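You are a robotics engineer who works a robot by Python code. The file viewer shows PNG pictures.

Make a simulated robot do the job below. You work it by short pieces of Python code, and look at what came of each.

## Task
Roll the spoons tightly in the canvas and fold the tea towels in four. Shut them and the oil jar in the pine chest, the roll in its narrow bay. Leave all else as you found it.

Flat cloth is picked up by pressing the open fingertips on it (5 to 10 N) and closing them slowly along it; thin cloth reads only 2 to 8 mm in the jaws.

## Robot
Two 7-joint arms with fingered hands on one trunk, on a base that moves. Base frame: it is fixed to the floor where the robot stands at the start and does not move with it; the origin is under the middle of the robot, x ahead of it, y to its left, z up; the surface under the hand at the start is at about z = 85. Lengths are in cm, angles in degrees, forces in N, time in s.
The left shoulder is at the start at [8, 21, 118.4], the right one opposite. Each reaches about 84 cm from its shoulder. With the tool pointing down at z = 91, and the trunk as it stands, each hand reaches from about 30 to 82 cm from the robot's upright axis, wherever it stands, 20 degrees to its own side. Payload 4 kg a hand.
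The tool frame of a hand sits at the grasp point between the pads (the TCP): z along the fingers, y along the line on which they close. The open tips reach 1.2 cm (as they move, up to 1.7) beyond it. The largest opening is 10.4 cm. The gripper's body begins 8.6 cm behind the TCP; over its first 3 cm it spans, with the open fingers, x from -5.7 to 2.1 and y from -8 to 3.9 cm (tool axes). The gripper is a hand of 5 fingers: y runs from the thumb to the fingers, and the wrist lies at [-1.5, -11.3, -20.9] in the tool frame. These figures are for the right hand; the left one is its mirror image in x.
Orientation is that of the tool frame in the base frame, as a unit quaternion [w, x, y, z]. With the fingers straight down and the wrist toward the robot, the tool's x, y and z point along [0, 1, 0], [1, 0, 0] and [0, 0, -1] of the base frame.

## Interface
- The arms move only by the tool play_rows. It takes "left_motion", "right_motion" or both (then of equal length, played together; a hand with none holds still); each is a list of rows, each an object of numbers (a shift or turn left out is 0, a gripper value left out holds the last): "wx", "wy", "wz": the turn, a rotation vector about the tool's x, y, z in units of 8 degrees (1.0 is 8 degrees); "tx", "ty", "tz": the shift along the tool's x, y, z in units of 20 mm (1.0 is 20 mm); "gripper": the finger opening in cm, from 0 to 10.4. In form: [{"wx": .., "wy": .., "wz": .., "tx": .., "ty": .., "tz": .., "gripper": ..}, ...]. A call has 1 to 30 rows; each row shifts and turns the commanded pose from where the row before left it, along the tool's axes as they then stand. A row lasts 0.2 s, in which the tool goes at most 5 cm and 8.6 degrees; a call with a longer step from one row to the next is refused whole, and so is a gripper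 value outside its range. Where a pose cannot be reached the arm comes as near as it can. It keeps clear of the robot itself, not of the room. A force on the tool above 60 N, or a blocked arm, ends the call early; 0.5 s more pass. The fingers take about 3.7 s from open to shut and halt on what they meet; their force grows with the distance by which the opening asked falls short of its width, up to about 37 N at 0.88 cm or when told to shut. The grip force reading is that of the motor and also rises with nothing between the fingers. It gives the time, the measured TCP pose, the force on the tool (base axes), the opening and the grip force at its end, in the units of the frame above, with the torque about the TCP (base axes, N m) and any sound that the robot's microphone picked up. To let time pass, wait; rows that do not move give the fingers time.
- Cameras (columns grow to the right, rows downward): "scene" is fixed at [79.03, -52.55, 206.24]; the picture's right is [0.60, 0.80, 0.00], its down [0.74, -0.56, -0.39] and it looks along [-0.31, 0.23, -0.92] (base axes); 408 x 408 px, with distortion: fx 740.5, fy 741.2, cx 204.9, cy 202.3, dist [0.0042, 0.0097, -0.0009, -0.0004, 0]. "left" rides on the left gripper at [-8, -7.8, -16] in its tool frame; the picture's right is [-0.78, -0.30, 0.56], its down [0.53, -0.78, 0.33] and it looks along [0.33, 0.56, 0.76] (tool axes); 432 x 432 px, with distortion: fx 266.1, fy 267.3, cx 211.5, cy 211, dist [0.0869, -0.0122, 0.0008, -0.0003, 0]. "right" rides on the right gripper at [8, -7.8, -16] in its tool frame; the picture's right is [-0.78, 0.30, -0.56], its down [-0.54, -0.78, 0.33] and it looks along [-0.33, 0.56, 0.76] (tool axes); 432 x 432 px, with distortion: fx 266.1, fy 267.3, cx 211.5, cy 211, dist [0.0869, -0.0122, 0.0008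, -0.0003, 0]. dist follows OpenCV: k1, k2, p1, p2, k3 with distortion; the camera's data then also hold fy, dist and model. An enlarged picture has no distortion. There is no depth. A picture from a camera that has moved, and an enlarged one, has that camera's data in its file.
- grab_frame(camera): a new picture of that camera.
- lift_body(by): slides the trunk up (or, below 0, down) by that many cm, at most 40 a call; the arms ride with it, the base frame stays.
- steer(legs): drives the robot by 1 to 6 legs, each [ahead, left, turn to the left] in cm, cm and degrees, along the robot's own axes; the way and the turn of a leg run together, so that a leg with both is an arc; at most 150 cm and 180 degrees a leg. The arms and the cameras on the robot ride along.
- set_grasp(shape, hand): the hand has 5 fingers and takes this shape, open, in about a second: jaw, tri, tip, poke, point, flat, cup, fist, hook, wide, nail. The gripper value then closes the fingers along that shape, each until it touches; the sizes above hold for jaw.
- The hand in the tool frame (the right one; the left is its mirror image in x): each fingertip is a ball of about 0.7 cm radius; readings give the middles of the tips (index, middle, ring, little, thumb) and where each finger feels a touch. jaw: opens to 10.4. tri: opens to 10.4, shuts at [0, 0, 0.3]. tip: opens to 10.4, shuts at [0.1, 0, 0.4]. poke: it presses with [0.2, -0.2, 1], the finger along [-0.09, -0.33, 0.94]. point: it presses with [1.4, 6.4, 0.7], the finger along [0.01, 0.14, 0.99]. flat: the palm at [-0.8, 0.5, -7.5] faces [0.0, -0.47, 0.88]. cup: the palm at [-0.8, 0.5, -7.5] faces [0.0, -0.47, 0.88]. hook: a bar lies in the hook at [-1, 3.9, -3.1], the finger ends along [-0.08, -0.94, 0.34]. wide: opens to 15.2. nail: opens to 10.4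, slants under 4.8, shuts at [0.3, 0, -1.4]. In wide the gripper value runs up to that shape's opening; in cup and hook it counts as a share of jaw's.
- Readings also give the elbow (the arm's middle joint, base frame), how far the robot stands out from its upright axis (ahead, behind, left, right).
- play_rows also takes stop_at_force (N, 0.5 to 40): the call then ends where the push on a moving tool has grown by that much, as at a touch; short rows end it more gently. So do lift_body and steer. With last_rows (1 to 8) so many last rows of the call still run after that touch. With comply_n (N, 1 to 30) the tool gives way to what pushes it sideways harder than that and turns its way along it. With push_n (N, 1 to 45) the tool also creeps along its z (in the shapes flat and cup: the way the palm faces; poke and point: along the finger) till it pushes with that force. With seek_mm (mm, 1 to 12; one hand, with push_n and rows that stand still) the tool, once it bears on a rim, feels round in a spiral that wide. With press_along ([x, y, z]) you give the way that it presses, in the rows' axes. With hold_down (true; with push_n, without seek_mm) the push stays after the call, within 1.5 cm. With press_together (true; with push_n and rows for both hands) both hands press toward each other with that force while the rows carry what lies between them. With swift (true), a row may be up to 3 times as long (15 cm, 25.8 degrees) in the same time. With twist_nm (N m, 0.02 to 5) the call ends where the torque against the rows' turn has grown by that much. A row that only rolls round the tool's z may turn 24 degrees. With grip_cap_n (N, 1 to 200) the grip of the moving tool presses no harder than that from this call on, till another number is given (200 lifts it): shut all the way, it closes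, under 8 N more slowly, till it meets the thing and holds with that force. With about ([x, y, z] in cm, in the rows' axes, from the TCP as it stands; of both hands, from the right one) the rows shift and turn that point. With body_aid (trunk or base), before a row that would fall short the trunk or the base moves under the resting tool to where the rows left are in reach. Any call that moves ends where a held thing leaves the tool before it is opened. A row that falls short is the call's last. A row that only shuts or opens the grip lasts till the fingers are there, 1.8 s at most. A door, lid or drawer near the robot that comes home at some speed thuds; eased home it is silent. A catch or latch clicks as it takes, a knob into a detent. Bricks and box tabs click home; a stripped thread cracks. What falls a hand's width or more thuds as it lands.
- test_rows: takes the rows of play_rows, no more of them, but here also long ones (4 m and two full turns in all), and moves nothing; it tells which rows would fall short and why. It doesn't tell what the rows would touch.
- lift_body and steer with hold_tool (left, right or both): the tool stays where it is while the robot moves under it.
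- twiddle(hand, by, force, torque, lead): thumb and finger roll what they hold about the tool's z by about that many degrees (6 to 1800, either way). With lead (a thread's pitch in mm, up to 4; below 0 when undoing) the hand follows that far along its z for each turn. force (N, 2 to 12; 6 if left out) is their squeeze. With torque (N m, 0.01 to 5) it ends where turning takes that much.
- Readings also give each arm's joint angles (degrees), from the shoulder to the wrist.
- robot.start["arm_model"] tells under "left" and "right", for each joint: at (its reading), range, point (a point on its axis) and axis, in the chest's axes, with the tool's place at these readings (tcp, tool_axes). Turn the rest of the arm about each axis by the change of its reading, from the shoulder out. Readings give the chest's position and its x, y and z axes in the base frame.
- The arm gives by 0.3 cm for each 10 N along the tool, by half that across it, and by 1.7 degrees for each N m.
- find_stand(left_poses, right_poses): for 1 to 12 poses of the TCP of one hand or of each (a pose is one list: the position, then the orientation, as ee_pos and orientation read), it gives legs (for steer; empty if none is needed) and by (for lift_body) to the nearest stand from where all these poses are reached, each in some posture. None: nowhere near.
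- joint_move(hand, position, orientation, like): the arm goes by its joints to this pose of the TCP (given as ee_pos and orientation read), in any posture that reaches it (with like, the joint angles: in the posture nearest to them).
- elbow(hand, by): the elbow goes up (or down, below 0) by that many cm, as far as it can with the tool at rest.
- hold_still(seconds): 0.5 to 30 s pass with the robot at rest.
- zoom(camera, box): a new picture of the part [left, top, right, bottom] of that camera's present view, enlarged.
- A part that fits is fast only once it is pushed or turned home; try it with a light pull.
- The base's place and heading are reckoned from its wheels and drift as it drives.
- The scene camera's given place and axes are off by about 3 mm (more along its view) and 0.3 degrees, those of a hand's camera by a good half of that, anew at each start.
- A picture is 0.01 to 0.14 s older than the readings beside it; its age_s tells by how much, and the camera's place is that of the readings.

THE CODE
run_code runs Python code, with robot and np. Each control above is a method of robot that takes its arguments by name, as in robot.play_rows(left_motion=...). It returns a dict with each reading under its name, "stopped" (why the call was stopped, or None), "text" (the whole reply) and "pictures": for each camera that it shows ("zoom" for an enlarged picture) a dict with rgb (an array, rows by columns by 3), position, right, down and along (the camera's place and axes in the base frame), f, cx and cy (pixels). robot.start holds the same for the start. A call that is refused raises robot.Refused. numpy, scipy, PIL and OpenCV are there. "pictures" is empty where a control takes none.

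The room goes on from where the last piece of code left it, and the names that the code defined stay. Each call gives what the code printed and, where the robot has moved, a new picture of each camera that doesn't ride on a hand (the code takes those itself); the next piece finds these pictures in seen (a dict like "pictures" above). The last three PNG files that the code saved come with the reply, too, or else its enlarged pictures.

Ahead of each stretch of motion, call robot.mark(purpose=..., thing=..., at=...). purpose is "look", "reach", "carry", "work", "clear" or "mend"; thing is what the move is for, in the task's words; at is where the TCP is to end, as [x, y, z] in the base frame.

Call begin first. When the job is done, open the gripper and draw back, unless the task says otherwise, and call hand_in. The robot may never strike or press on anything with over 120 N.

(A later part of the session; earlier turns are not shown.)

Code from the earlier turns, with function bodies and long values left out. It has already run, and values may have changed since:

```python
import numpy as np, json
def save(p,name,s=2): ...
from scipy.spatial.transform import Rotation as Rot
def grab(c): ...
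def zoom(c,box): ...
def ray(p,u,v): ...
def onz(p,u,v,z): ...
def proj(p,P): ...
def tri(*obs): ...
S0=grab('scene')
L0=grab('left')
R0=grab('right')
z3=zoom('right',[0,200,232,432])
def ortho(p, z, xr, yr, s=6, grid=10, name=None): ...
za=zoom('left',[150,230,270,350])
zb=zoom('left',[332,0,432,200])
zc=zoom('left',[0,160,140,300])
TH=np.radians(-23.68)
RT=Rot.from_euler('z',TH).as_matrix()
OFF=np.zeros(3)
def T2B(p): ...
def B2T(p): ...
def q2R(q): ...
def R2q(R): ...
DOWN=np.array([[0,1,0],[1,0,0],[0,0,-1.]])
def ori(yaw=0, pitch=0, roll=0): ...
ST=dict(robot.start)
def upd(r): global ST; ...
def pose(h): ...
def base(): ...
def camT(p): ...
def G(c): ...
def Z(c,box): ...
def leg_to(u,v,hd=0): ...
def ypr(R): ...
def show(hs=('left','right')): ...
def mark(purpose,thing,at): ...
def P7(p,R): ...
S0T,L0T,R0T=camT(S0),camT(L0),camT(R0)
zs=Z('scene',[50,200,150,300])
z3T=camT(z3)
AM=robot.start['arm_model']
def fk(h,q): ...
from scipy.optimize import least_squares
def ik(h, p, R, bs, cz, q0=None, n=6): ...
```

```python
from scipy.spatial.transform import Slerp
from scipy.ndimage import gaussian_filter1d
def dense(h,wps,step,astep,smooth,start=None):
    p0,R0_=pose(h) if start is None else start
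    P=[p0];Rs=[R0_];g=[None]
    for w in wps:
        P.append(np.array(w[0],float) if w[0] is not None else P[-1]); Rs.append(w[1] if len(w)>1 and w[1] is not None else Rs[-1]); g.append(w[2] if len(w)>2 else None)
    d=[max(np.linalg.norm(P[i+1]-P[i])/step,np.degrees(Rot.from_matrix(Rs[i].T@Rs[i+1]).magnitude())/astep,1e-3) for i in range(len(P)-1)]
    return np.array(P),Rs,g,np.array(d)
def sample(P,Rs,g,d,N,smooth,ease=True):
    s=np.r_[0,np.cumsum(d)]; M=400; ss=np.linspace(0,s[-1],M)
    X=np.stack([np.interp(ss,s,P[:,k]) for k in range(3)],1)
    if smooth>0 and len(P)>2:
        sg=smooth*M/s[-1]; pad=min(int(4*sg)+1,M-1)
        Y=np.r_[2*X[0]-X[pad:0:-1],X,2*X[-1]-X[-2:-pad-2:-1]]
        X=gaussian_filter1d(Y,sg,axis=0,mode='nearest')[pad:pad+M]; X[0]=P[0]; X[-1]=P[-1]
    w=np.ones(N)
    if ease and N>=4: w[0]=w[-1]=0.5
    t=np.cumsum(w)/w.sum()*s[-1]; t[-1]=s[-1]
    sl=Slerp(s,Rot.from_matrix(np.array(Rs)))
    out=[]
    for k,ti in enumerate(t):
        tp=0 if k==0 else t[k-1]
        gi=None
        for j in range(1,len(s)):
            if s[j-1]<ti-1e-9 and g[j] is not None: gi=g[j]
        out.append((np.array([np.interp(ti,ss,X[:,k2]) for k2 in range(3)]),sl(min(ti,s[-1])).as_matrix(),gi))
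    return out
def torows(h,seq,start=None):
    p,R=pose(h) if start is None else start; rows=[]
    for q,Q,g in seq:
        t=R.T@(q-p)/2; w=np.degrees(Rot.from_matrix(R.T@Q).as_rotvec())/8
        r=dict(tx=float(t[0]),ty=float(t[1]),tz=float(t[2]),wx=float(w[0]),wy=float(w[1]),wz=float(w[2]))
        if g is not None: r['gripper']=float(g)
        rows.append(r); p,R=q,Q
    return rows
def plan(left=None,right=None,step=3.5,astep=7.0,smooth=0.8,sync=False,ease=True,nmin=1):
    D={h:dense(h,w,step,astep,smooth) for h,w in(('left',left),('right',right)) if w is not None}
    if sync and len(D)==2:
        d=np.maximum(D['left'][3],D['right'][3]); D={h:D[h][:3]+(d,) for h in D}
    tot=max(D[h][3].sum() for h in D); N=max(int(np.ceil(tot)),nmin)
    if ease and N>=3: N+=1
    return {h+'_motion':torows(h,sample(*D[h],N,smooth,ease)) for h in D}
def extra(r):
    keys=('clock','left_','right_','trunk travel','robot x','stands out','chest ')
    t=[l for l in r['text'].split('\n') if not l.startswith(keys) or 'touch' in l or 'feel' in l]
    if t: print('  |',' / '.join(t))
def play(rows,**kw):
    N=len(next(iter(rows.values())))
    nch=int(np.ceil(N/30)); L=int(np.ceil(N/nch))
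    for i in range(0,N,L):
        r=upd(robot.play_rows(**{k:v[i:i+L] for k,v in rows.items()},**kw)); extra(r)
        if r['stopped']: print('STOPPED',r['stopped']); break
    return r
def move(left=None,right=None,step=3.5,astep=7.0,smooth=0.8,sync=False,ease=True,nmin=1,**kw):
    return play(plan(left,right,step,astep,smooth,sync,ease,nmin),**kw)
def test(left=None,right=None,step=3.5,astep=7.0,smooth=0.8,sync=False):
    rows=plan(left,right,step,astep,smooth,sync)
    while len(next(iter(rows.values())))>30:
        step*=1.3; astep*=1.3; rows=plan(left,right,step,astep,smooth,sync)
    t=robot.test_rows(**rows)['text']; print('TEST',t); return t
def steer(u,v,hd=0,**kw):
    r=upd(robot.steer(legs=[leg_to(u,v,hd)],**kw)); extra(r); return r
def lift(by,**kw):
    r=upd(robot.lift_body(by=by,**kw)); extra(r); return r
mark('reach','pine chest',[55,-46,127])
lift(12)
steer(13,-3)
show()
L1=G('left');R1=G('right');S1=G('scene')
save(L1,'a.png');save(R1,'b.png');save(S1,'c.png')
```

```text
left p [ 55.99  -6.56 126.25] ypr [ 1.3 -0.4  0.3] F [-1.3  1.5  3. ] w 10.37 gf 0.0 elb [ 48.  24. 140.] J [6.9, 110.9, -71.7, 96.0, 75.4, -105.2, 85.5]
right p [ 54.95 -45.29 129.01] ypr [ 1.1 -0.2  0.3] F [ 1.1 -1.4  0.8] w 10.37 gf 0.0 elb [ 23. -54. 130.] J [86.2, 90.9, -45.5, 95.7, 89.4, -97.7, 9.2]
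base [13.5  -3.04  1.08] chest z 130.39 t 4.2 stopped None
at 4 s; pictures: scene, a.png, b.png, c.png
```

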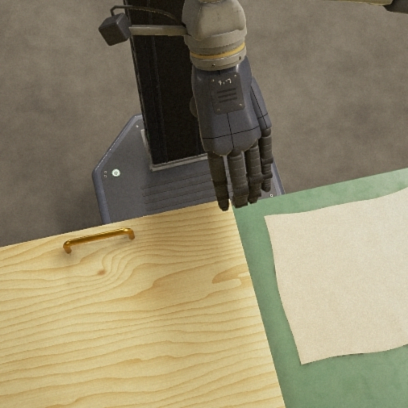

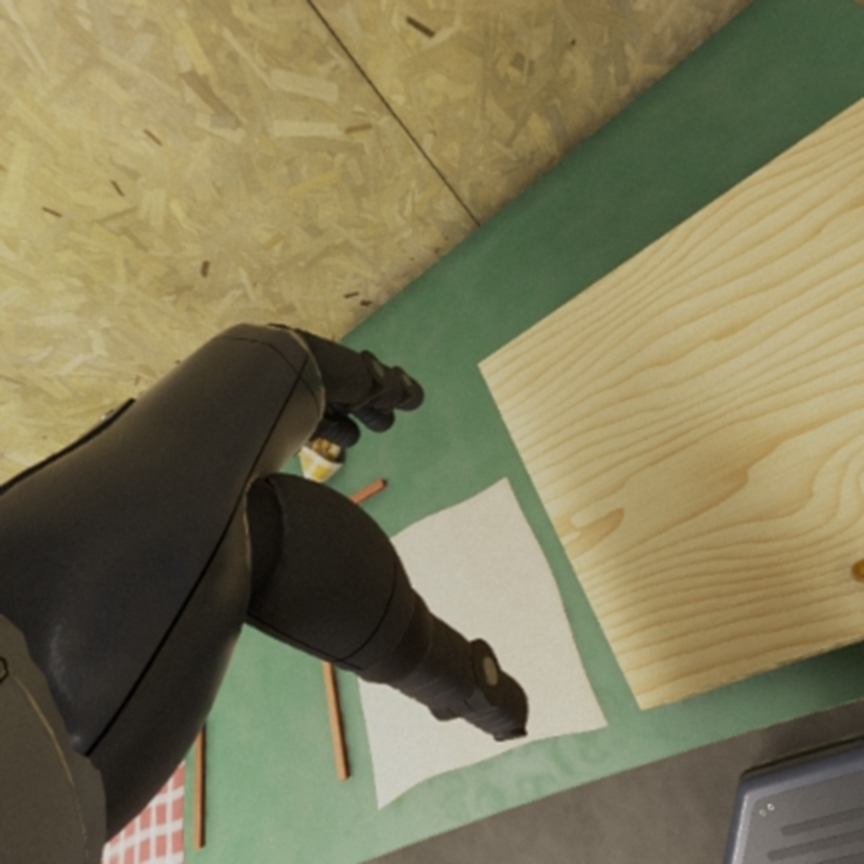

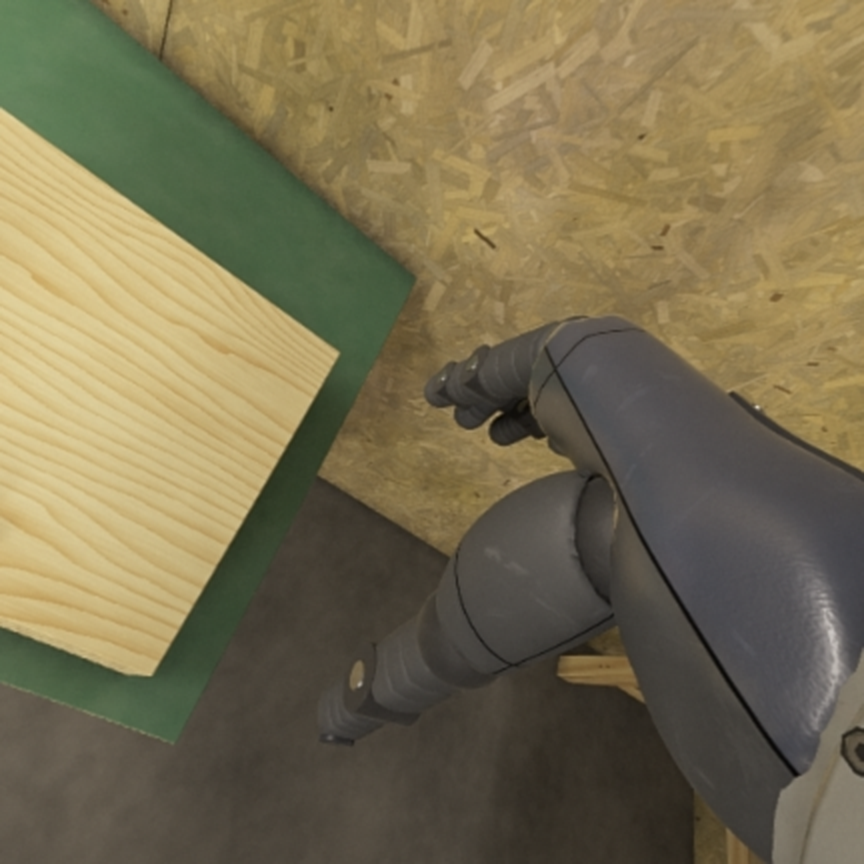

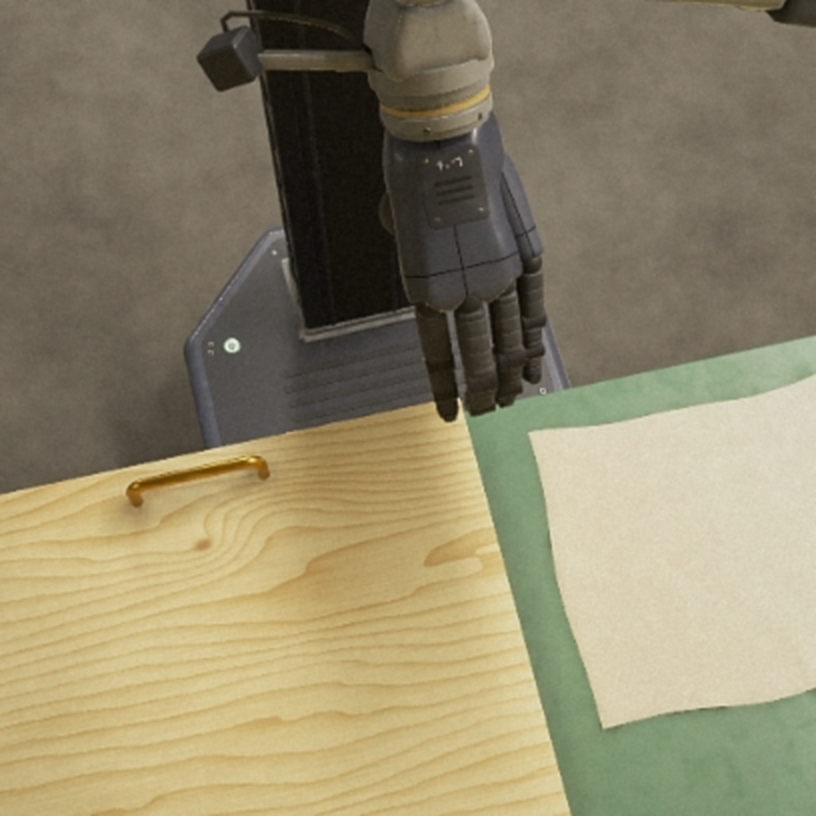

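```python
ortho(L1,85,(35,125),(-55,100),6,name='a.png')
for nm,p,uv in [('far left',L1,(479,364)),('near left',L1,(641,710)),('far right',R1,(340,352)),('near right',R1,(152,675)),('far left0',R0T,(350,206)),('near left S',S1,(459,396))]:
    print(nm,onz(p,uv[0]/2,uv[1]/2,97.5))
print('canvas',onz(L1,607/2,725/2,85),onz(L1,508/2,478/2,85),onz(L1,380/2,808/2,85))
print('canvas0',onz(L0T,764/2,476/2,85),onz(L0T,720/2,187/2,85),onz(L0T,439/2,503/2,85),onz(L0T,450/2,286/2,85))
print('canvasS',onz(S1,530/2,433/2,85),onz(S1,603/2,729/2,85))
print('table',onz(R1,415/2,280/2,85),onz(R1,174/2,743/2,85))
print(tri((L1,479/2,364/2),(R0T,350/2,206/2)))
test(left=[([48,18,122],ori(0,0))],right=[([51.9,-23,110],ori(0,10)),([51.9,-23,100.5],ori(0,10))])
```

```text
far left [82.7  -2.91 97.5 ]
near left [49.39 -2.84 97.5 ]
far right [ 83.28 -45.06  97.5 ]
near right [ 49.42 -45.16  97.5 ]
far left0 [83.1  -2.55 97.5 ]
near left S [49.08 -1.8  97.5 ]
canvas [49.42  4.02 85.  ] [75.48  3.12 85.  ] [49.67 31.69 85.  ]
canvas0 [49.16  3.98 85.  ] [75.64  3.15 85.  ] [49.69 31.76 85.  ] [75.95 31.14 85.  ]
canvasS [48.86  5.1  85.  ] [75.25  4.1  85.  ]
table [113.73 -51.81  85.  ] [ 46.07 -51.93  85.  ]
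(array([81.52, -3.27, 99.  ]), [0.06, 0.06])
TEST every row is in reach
left fingertips at the last pose, as now bent (base frame): [[56.2, -5.4, 121.7], [57.0, -3.8, 121.6], [57.7, -2.3, 122.0], [58.1, -0.8, 123.9], [45.7, -0.1, 121.8]]
right fingertips at the last pose, as now bent (base frame): [[43.7, -43.4, 101.4], [43.2, -45.0, 101.3], [42.4, -46.5, 101.7], [41.3, -47.7, 103.5], [32.9, -39.3, 99.4]]
at 4 s; pictures: scene, a.png
```

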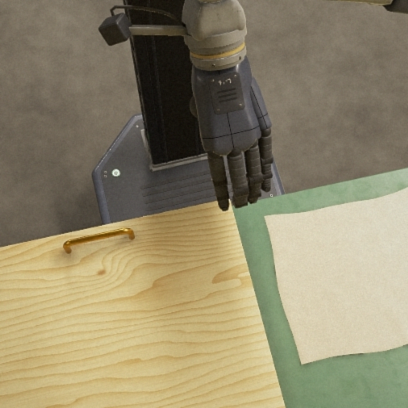

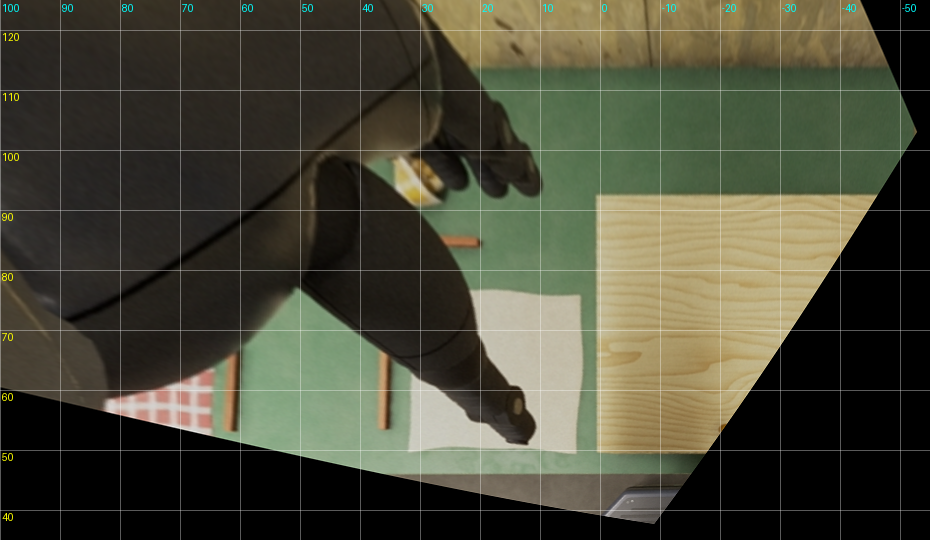

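```python
mark('reach','pine chest',[51,-23,106])
move(left=[([50,28,122],ori(15,0))],right=[([51,-28,116],ori(0,8),5.5),([51.1,-23,106],ori(0,10),5.5)])
show()
L2=G('left');R2=G('right')
save(L2,'a.png');save(R2,'b.png')
```

```text
| left joints allow a turn about the tool's z of: [140.0, -20.0] / right joints allow a turn about the tool's z of: [30.0, -250.0]
left p [ 49.83  28.3  121.97] ypr [14.9 -0.1  0.1] F [-0.3  0.2  0.6] w 10.37 gf 0.0 elb [ 21.  48. 131.] J [85.1, 93.2, -54.7, 126.9, 83.2, -95.3, 53.6]
right p [ 50.91 -22.81 106.17] ypr [ 0.   9.9 -0. ] F [0.5 0.2 0.5] w 5.44 gf 0.0 elb [ 23. -50. 115.] J [83.3, 59.0, -103.5, 142.5, 20.7, -80.9, 56.9]
base [13.51 -3.04  1.08] chest z 130.36 t 7.9 stopped None
at 8 s; pictures: scene, a.png, b.png
```

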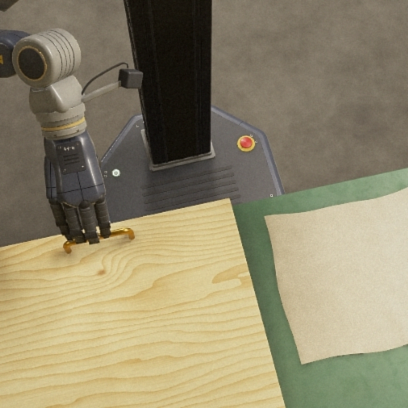

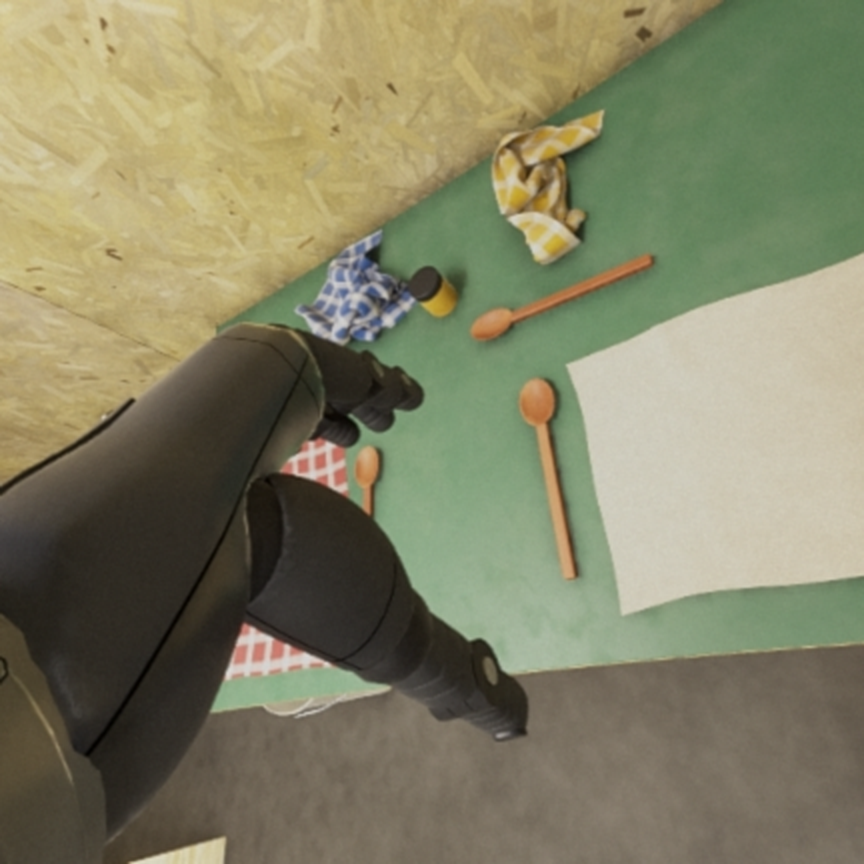

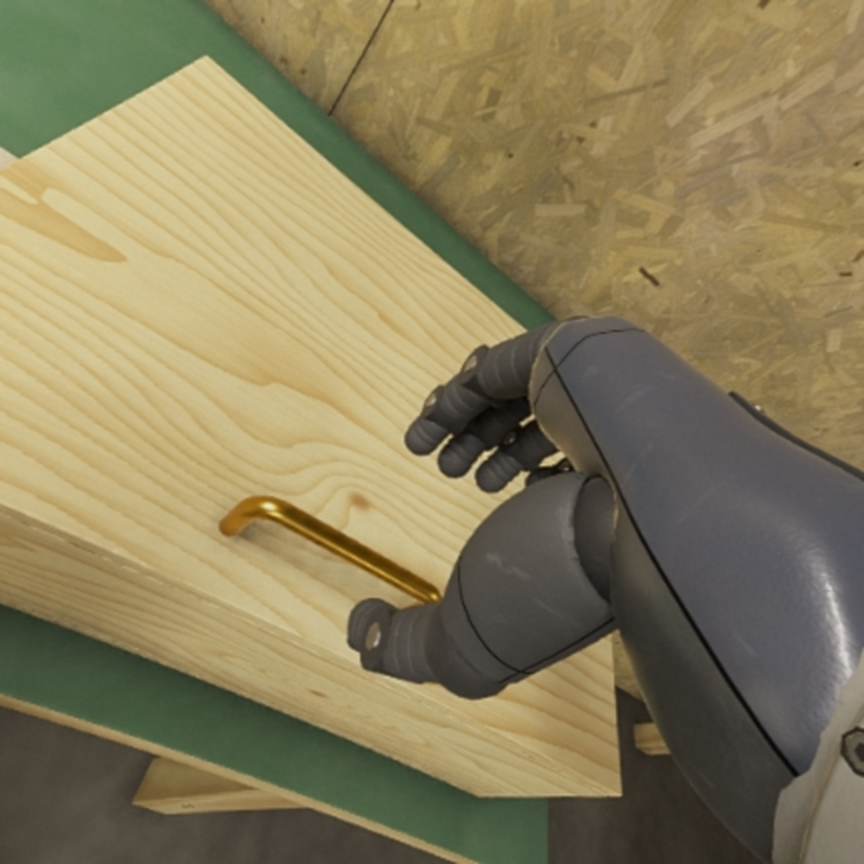

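```python
zr=Z('right',[60,220,240,400]); save(zr,'a.png',2)
zl=Z('left',[100,310,220,400]); save(zl,'b.png',2)
print('knot',tri((R2,358/2,500/2),(z3T,512/2,349/2)))
print('far left',tri((R2,208/2,55/2),(R0T,350/2,206/2)))
print('near right',tri((R2,621/2,796/2),(R1,152/2,675/2)))
print(ST['right_fingertips'])
```

```text
knot (array([ 56.82, -24.34,  97.23]), [0.15, 0.15])
far left (array([83.21, -2.34, 97.43]), [0.16, 0.16])
near right (array([ 49.34, -45.25,  97.13]), [0.09, 0.09])
[[0.64, 3.58, 0.37], [-1.05, 3.43, 0.36], [-2.6, 3.62, 0.06], [-4.17, 3.8, -1.22], [-0.05, -3.49, 0.29]]
at 8 s; pictures: a.png, b.png
```

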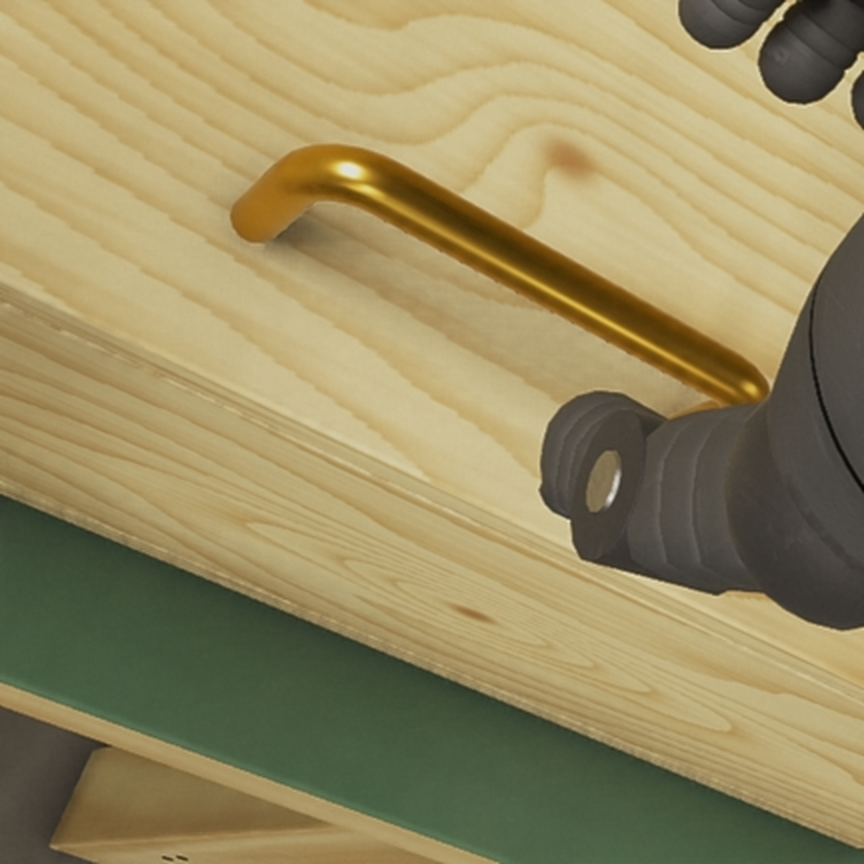

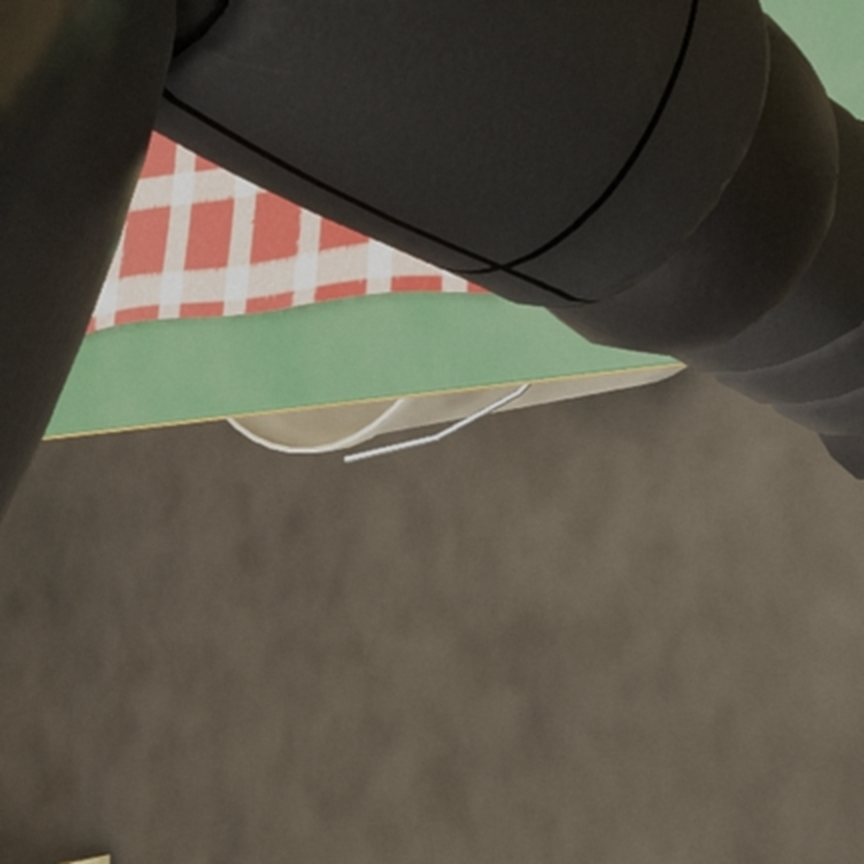

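```python
print('leg foot',onz(R2,134/2,803/2,0),onz(R2,155/2,757/2,0))
print('bucket',onz(zl,670/2,375/2,0),onz(zl,300/2,450/2,28))
print('L base',tri((zr,255/2,218/2),(z3T,288/2,320/2)))
print('L top',tri((zr,335/2,172/2),(z3T,312/2,310/2)))
print('R top',tri((zr,745/2,385/2),(z3T,508/2,552/2)))
def onu(p,u,v,U):
    o,d=ray(p,u,v); return o+d*(U-o[0])/d[0]
for uv in[(2,283),(2,305),(2,492),(500,520),(500,540),(500,700),(540,290)]:
    print(uv,onu(zr,uv[0]/2,uv[1]/2,49.3),onu(zr,uv[0]/2,uv[1]/2,52.2))
```

```text
leg foot [ 50.19 -42.87   0.  ] [ 56.6  -42.65   0.  ]
bucket [ 47.36 124.03   0.  ] [ 44.58 135.63  28.  ]
L base (array([ 51.91, -18.84,  97.5 ]), [0.2, 0.2])
L top (array([ 51.89, -19.09, 100.51]), [0.1, 0.1])
R top (array([ 52.02, -28.19, 100.51]), [0.23, 0.23])
(2, 283) [ 49.3  -15.58  96.74] [ 52.2  -15.83  88.76]
(2, 305) [ 49.3  -15.81  95.83] [ 52.2  -16.14  87.54]
(2, 492) [ 49.3  -18.49  84.97] [ 52.2  -19.71  73.06]
(500, 520) [ 49.3  -25.63  96.65] [ 52.2  -29.22  88.64]
(500, 540) [ 49.3  -26.19  95.69] [ 52.2  -29.97  87.35]
(500, 700) [ 49.3  -32.48  84.91] [ 52.2  -38.36  72.99]
(540, 290) [ 49.3  -21.37 105.09] [ 52.2  -23.55  99.89]
at 8 s; pictures: none, as the robot has not moved
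```

```python
mark('reach','pine chest',[52.15,-23,99.9])
move(right=[([52.15,-23,99.9],ori(0,10),4.0)],step=2)
def grip(h,g,n=1,**kw):
    hs=[h] if isinstance(h,str) else h
    r=upd(robot.play_rows(**{x+'_motion':[dict(gripper=g)]*n for x in hs},**kw)); extra(r); return r
grip('right',0,grip_cap_n=25)
show(['right']); print(ST['right_fingertips'])
HNG=np.array([83.2,96.4])
def lidpt(phi,v=-23,rel=(-31.1,3.8)):
    f=np.radians(phi); a,b=rel
    return np.array([HNG[0]+a*np.cos(f)+b*np.sin(f),v,HNG[1]-a*np.sin(f)+b*np.cos(f)])
def lidpose(phi,al):
    R=ori(0,al); return lidpt(phi)+0.3*R[:,2],R
mark('work','pine chest',lidpt(10))
move(right=[lidpose(5,10),lidpose(10,10)],step=1.0,stop_at_force=25)
show(['right']); print(ST['right_fingertips'])
save(G('right'),'a.png')
```

```text
| right joints allow a turn about the tool's z of: [60.0, -50.0]
  | right_touch: [[0.7, 0.4, -0.24], [-1.12, 0.36, 0.05], [-2.68, 0.4, -0.2], [-4.73, 0.24, -0.58], [0.01, -0.51, -0.19]] / right joints allow a turn about the tool's z of: [60.0, -50.0]
right p [ 52.39 -23.05  99.69] ypr [ 0.5 10.2 -0.7] F [ 5.1 -1.6  0.4] w 0.0 gf 24.7 elb [ 20. -49. 114.] J [89.7, 55.1, -120.7, 134.0, 5.5, -68.0, 58.4]
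base [13.51 -3.04  1.08] chest z 130.36 t 11.6 stopped None
[[0.69, 0.49, 0.35], [-1.11, 0.65, 0.39], [-2.74, 0.82, 0.04], [-4.29, 0.5, -1.19], [0.03, -0.91, 0.2]]
  | right_touch: [[0.75, 0.36, -0.18], [-1.05, 0.24, -0.02], [-2.66, 0.43, -0.25], [-4.62, 0.42, -0.66], [0.09, -0.51, -0.22]] / right joints allow a turn about the tool's z of: [30.0, -250.0]
right p [ 53.27 -23.05 105.15] ypr [ 0.4  9.8 -0.1] F [ 6.3  0.4 -4.5] w 0.0 gf 25.2 elb [ 24. -49. 115.] J [81.6, 58.0, -102.3, 137.8, 21.0, -78.1, 54.7]
base [13.51 -3.04  1.08] chest z 130.36 t 14.3 stopped None
[[0.76, 0.64, 0.41], [-1.06, 0.56, 0.38], [-2.69, 0.91, 0.01], [-4.31, 0.51, -1.14], [0.03, -0.91, 0.2]]
at 14 s; pictures: scene, a.png
```

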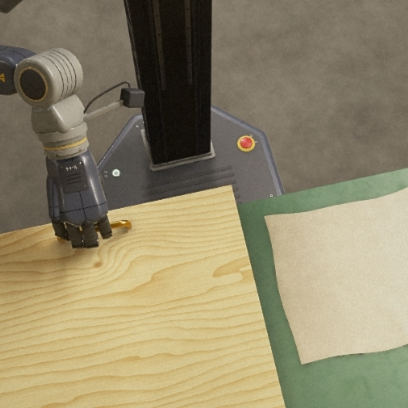

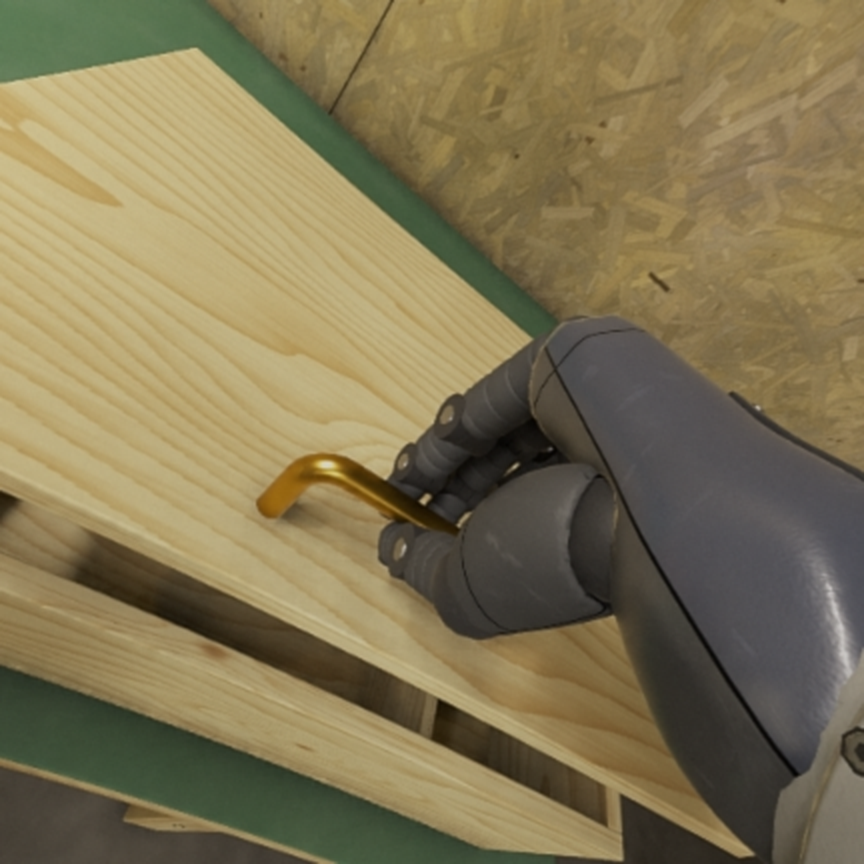

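```python
def lidpose(phi,al):
    R=ori(0,al); return lidpt(phi)+0.45*R[:,2]+[0.1,0,0],R
w=[lidpose(p,np.interp(p,[10,55],[10,-3])) for p in range(15,56,5)]
test(right=w,step=2)
mark('work','pine chest',lidpt(55))
move(right=w,step=1.6,smooth=0,stop_at_force=25)
show(['right']); print(ST['right_fingertips'])
save(G('right'),'a.png')
```

```text
TEST every row is in reach
right fingertips at the last pose, as now bent (base frame): [[54.0, -48.3, 123.5], [53.1, -50.0, 123.5], [52.8, -51.7, 123.9], [51.8, -53.0, 125.0], [52.4, -48.5, 123.8]]
  | right_touch: [[0.7, 0.38, -0.33], [-1.04, 0.2, -0.2], [-2.84, 0.3, -0.32], [-4.37, 0.29, -1.04], [0.02, -0.38, -0.37]] / right joints allow a turn about the tool's z of: [60.0, -110.0]
right p [ 68.41 -23.54 123.73] ypr [-0.1 -3.1  0.7] F [  4.7  -0.1 -12. ] w 0.0 gf 25.0 elb [ 42. -46. 130.] J [44.3, 89.9, -57.8, 91.4, 66.1, -96.9, 40.2]
base [13.51 -3.05  1.08] chest z 130.58 t 24.6 stopped None
[[0.63, 0.34, 0.42], [-0.97, 0.28, 0.29], [-2.83, 0.54, 0.04], [-4.32, 0.58, -1.29], [0.0, -0.68, 0.16]]
at 25 s; pictures: scene, a.png
```

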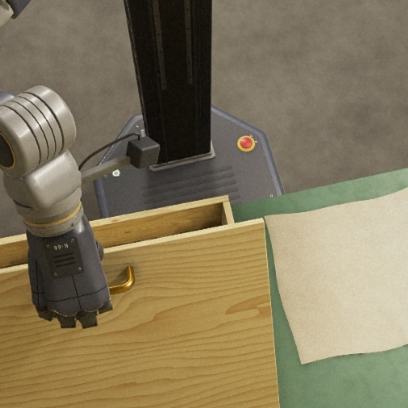

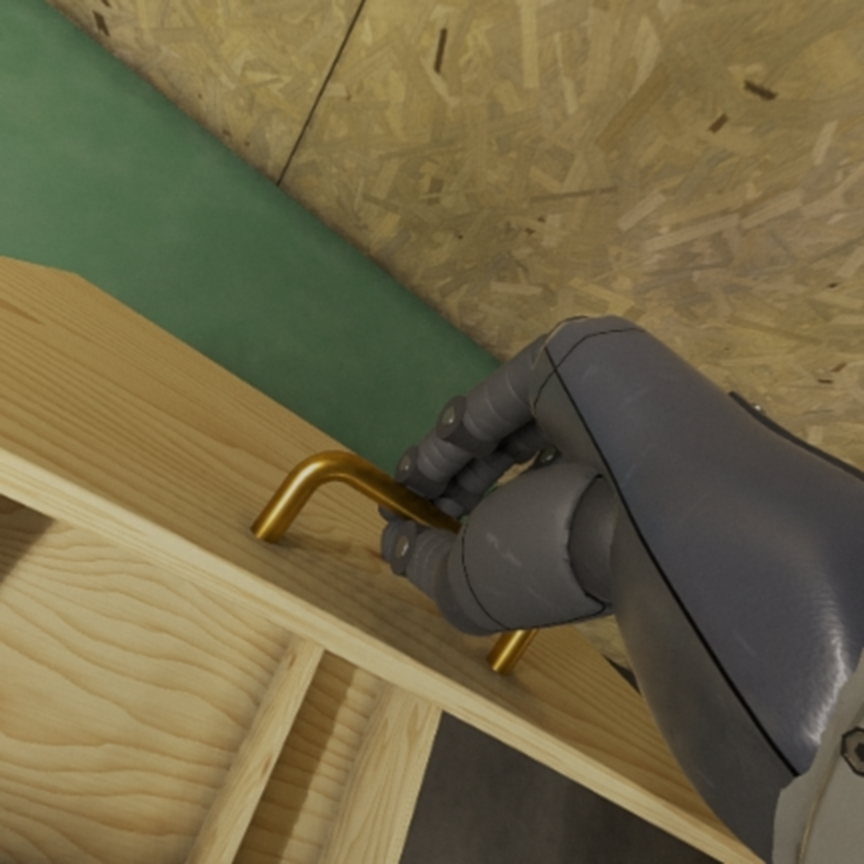

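```python
for bu,cz in [(26,136),(28,136),(28,140)]:
    print(bu,cz,[ik('right',*lidpose(p,a),(bu,-3,1),cz,q0=ST['right_joint angles'],n=2)[:2] for p,a in[(55,-3),(100,-30),(108,-36)]])
mark('work','pine chest',lidpt(55))
steer(27.5,-3,0,hold_tool='right')
lift(7,hold_tool='right')
show(); print(ST['right_fingertips'])
save(G('right'),'a.png')
```

```text
26 136 [(np.float64(0.0), array([  57.,   80.,  -60.,  121.,   66., -103.,   53.])), (np.float64(0.37), array([  1., 101.,  20.,   5., -21., -98.,  -2.])), (np.float64(4.31), array([  1.,  99.,  25.,   5., -25., -93.,  -1.]))]
28 136 [(np.float64(0.0), array([  58.,   80.,  -59.,  125.,   68., -104.,   55.])), (np.float64(0.0), array([  11.,   99.,  -62.,   20.,   66., -101.,    8.])), (np.float64(3.04), array([  1.,  99.,  24.,   5., -24., -96.,  -1.]))]
28 140 [(np.float64(0.0), array([  61.,   75.,  -67.,  128.,   61., -100.,   55.])), (np.float64(0.0), array([ 14.,  94., -63.,  26.,  66., -98.,  11.])), (np.float64(2.61), array([  1.,  95.,  23.,   5., -23., -93.,  -1.]))]
  | right_touch: [[0.59, 0.43, -0.44], [-0.88, 0.26, -0.2], [-2.65, 0.23, -0.28], [-4.38, 0.23, -0.86], [-0.05, -0.51, -0.38]]
  | right_touch: [[0.73, 0.46, -0.42], [-0.91, 0.14, -0.22], [-2.69, 0.19, -0.37], [-4.26, 0.2, -0.88], [0.01, -0.42, -0.48]]
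left p [ 64.55  27.57 128.96] ypr [13.9 -0.1  0.1] F [-1.2 -0.1  0.6] w 10.37 gf 0.0 elb [ 36.  48. 138.] J [85.4, 93.3, -54.5, 127.1, 83.4, -95.2, 53.6]
right p [ 68.43 -23.46 123.89] ypr [ 0.3 -3.   0.7] F [ 2.  -1.2 -9.5] w 0.0 gf 25.0 elb [ 49. -49. 130.] J [58.1, 77.8, -60.0, 125.2, 65.9, -103.0, 53.6]
base [27.28 -2.75  0.08] chest z 137.38 t 29.8 stopped None
[[0.55, 0.42, 0.4], [-1.04, 0.28, 0.49], [-2.7, 0.41, -0.07], [-4.22, 0.45, -1.27], [0.0, -0.68, 0.16]]
at 30 s; pictures: scene, a.png
```

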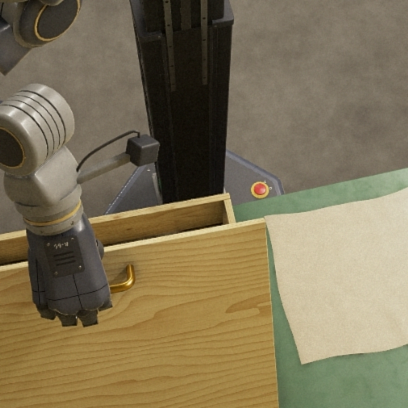

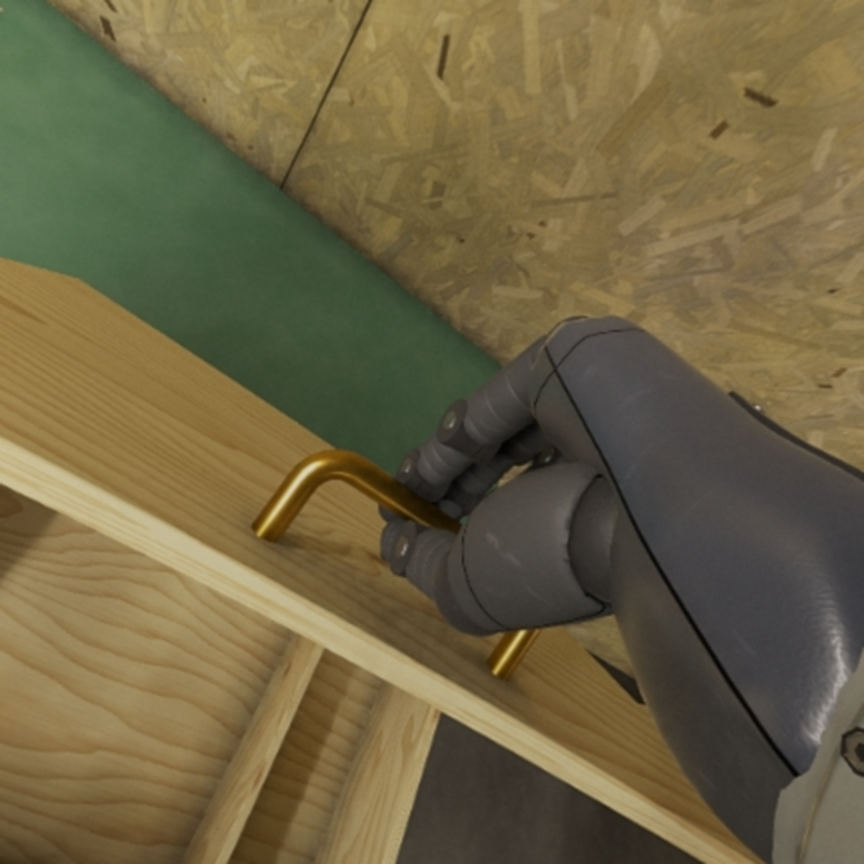

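```python
def lidpose(phi,al,dr=0.0):
    R=ori(0,al); f=np.radians(phi); return lidpt(phi,v=-23.45)+0.45*R[:,2]+[0.1,0,0]+dr*np.array([-np.cos(f),0,np.sin(f)]),R
w=[lidpose(p,np.interp(p,[55,92],[-3,-24]),np.interp(p,[55,70],[0,-0.4])) for p in list(range(60,91,5))+[93]]
test(right=w,step=2)
mark('work','pine chest',lidpt(93))
move(right=w,step=1.6,smooth=0,stop_at_force=14)
show(['right']); print(ST['right_fingertips'])
save(G('right'),'a.png')
```

```text
TEST every row is in reach
right fingertips at the last pose, as now bent (base frame): [[71.9, -56.6, 126.0], [71.2, -58.0, 126.1], [70.7, -59.6, 126.4], [70.7, -61.3, 127.6], [70.9, -56.7, 126.7]]
  | right_touch: [[0.62, 0.3, -0.48], [-0.95, -0.06, -0.23], [-2.78, 0.13, -0.32], [-4.43, 0.22, -1.01], [-0.03, -0.46, -0.46]] / right joints allow a turn about the tool's z of: [70.0, -60.0]
right p [ 88.52 -23.57 126.43] ypr [  0.3 -24.3  -0. ] F [ -4.1  -1.8 -14.9] w 0.0 gf 24.7 elb [ 62. -38. 139.] J [24.9, 95.1, -66.6, 50.0, 73.2, -99.2, 22.3]
base [27.28 -2.74  0.08] chest z 137.35 t 38.5 stopped None
[[0.61, 0.34, 0.41], [-1.06, 0.1, 0.19], [-2.83, 0.43, 0.06], [-4.42, 0.33, -1.35], [0.0, -0.68, 0.16]]
at 38 s; pictures: scene, a.png
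```

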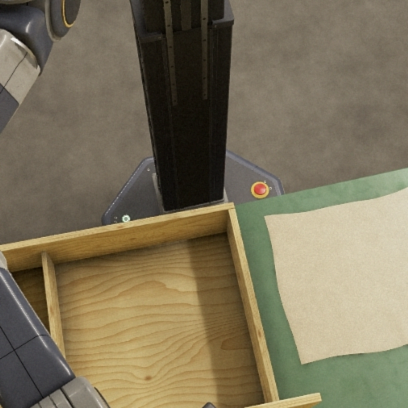

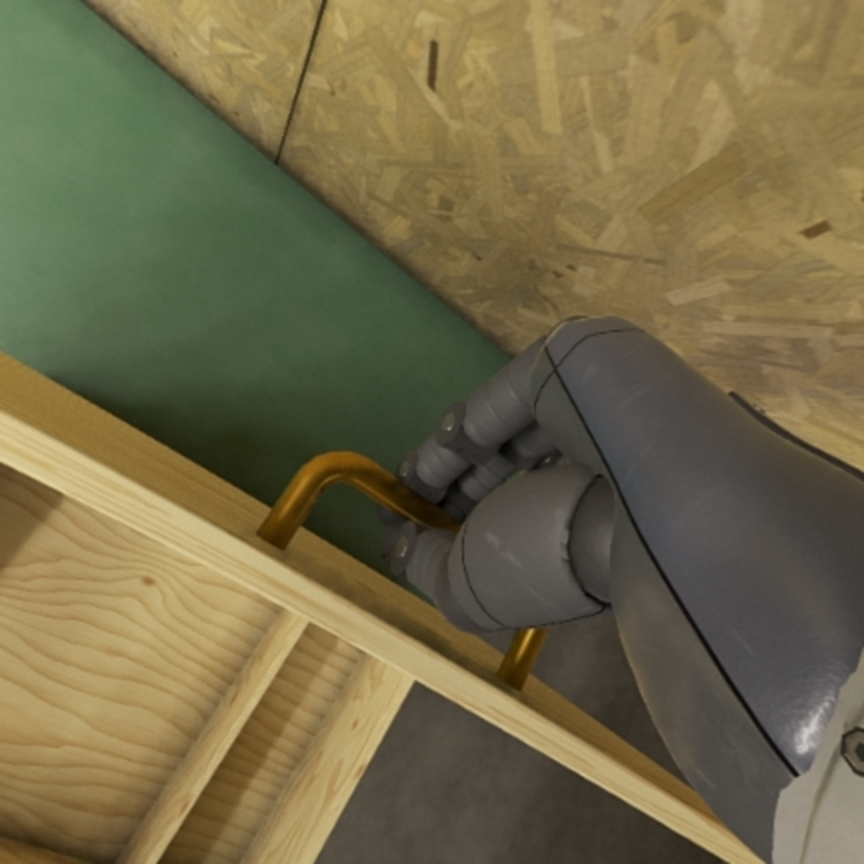

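```python
w=[lidpose(p,np.interp(p,[93,108],[-24.3,-31]),np.interp(p,[93,97],[-0.4,-1.1])) for p in [97,100,103,106]]
test(right=w,step=1)
```

```text
TEST right hand would fall short: row 8, 9 (row 8: joint 4 at its end (1 is at the shoulder); short by 0.4 cm and 0.0 degrees; no clear posture reaches the last pose from here; it does with the base 10.0 cm ahead and 0.0 to the left; it does with the tool turned by [-6.0, -14.0, 0.0] degrees about the base axes; with body_aid the robot looks for a place from which the rows are in reach)
right fingertips at the last pose, as now bent (base frame): [[77.8, -59.1, 123.5], [77.0, -60.6, 123.7], [76.6, -62.3, 123.8], [76.6, -64.0, 124.9], [76.8, -59.3, 124.1]]
at 38 s; pictures: scene
```

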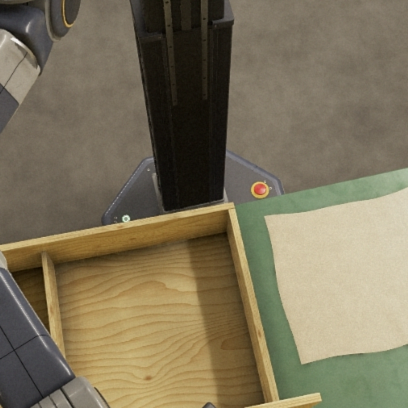

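```python
w=[lidpose(p,np.interp(p,[93,103],[-24.3,-27]),np.interp(p,[93,97],[-0.4,-1.1])) for p in [97,100,103.5]]
mark('work','pine chest',lidpt(103))
move(right=w,step=0.45,smooth=0,stop_at_force=7)
show(['right']); print(ST['right_fingertips'])
R3=G('right');save(R3,'a.png')
```

```text
| right_touch: [[0.59, 0.26, -0.57], [-0.95, 0.01, -0.21], [-2.73, 0.03, -0.49], [-4.37, 0.09, -1.08], [0.03, -0.46, -0.5]] / right joints allow a turn about the tool's z of: [60.0, -50.0] / stopped in row 6 (right hand): the force on the tool changed by as much as was asked; the commanded pose now lies on the row's line, as far along as the tool got
STOPPED stopped in row 6 (right hand): the force on the tool changed by as much as was asked; the commanded pose now lies on the row's line, as far along as the tool got
right p [ 90.01 -23.58 125.9 ] ypr [  0.1 -24.9  -0. ] F [-2.  -2.6 -9.9] w 0.0 gf 25.1 elb [ 62. -37. 139.] J [21.6, 95.4, -66.9, 43.2, 72.2, -98.0, 19.0]
base [27.28 -2.75  0.08] chest z 137.35 t 40.2 stopped stopped in row 6 (right hand): the force on the tool changed by as much as was asked; the commanded pose now lies on the row's line, as far along as the tool got
[[0.61, 0.34, 0.41], [-1.06, 0.1, 0.19], [-2.76, 0.34, -0.11], [-4.42, 0.33, -1.35], [0.0, -0.68, 0.16]]
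at 40 s; pictures: scene, a.png
```

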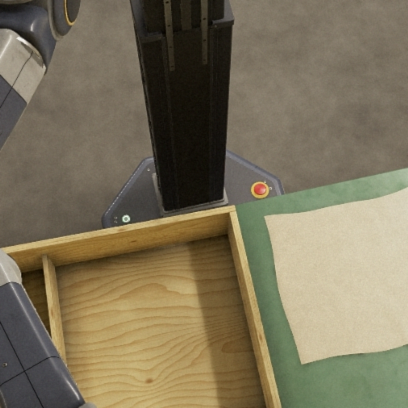

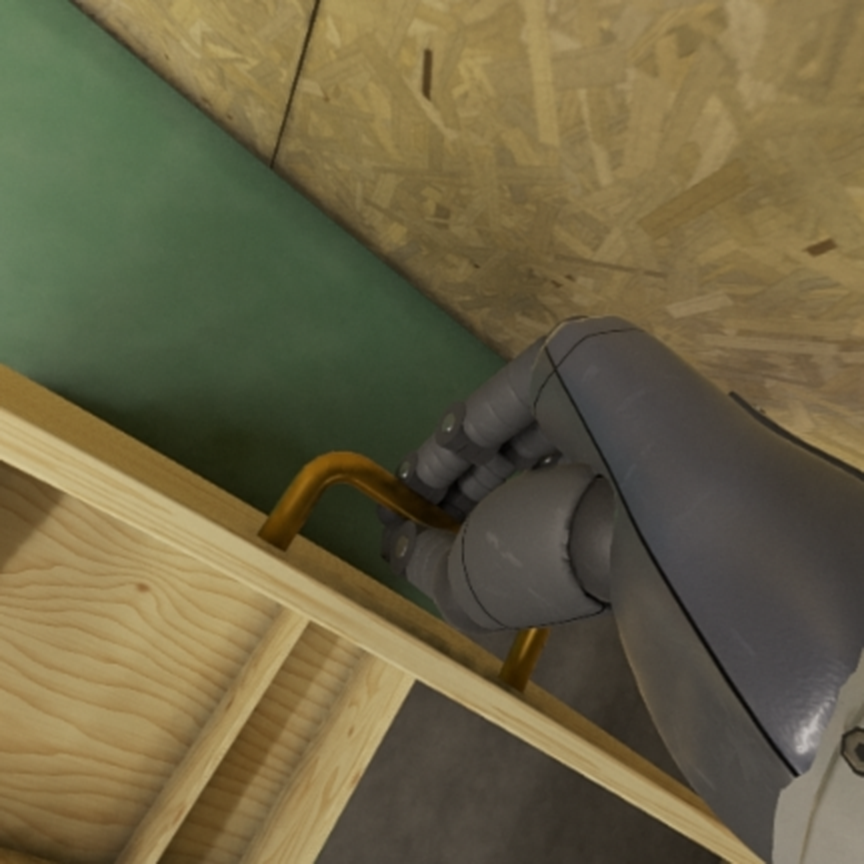

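```python
SC=np.array([0.3,-0.85,0])
def GS():
    p=G('scene'); p['position']=p['position']+SC; return p
def ZS(box):
    p=Z('scene',box); p['position']=p['position']+SC; return p
a=GS(); ortho(a,96.2,(40,90),(-50,10),14,grid=5,name='a.png')
p,R=pose('right')
move(right=[(p+[0.3,0,-0.7],R)],step=0.3)
show(['right'])
a=GS(); ortho(a,96.2,(40,90),(-50,10),14,grid=5,name='b.png')
```

```text
| right_touch: [[0.56, 0.1, -0.28], -, [-2.71, 0.03, -0.59], [-4.19, 0.07, -1.18], [0.1, -0.51, -0.46]] / right joints allow a turn about the tool's z of: [60.0, -50.0]
right p [ 90.39 -23.61 125.68] ypr [ -0.2 -24.7  -0. ] F [-0.4 -5.3  1.7] w 0.0 gf 24.8 elb [ 63. -36. 139.] J [20.9, 95.2, -67.0, 41.7, 71.7, -97.3, 18.6]
base [27.28 -2.75  0.08] chest z 137.37 t 41.2 stopped None
at 41 s; pictures: scene, a.png, b.png
```

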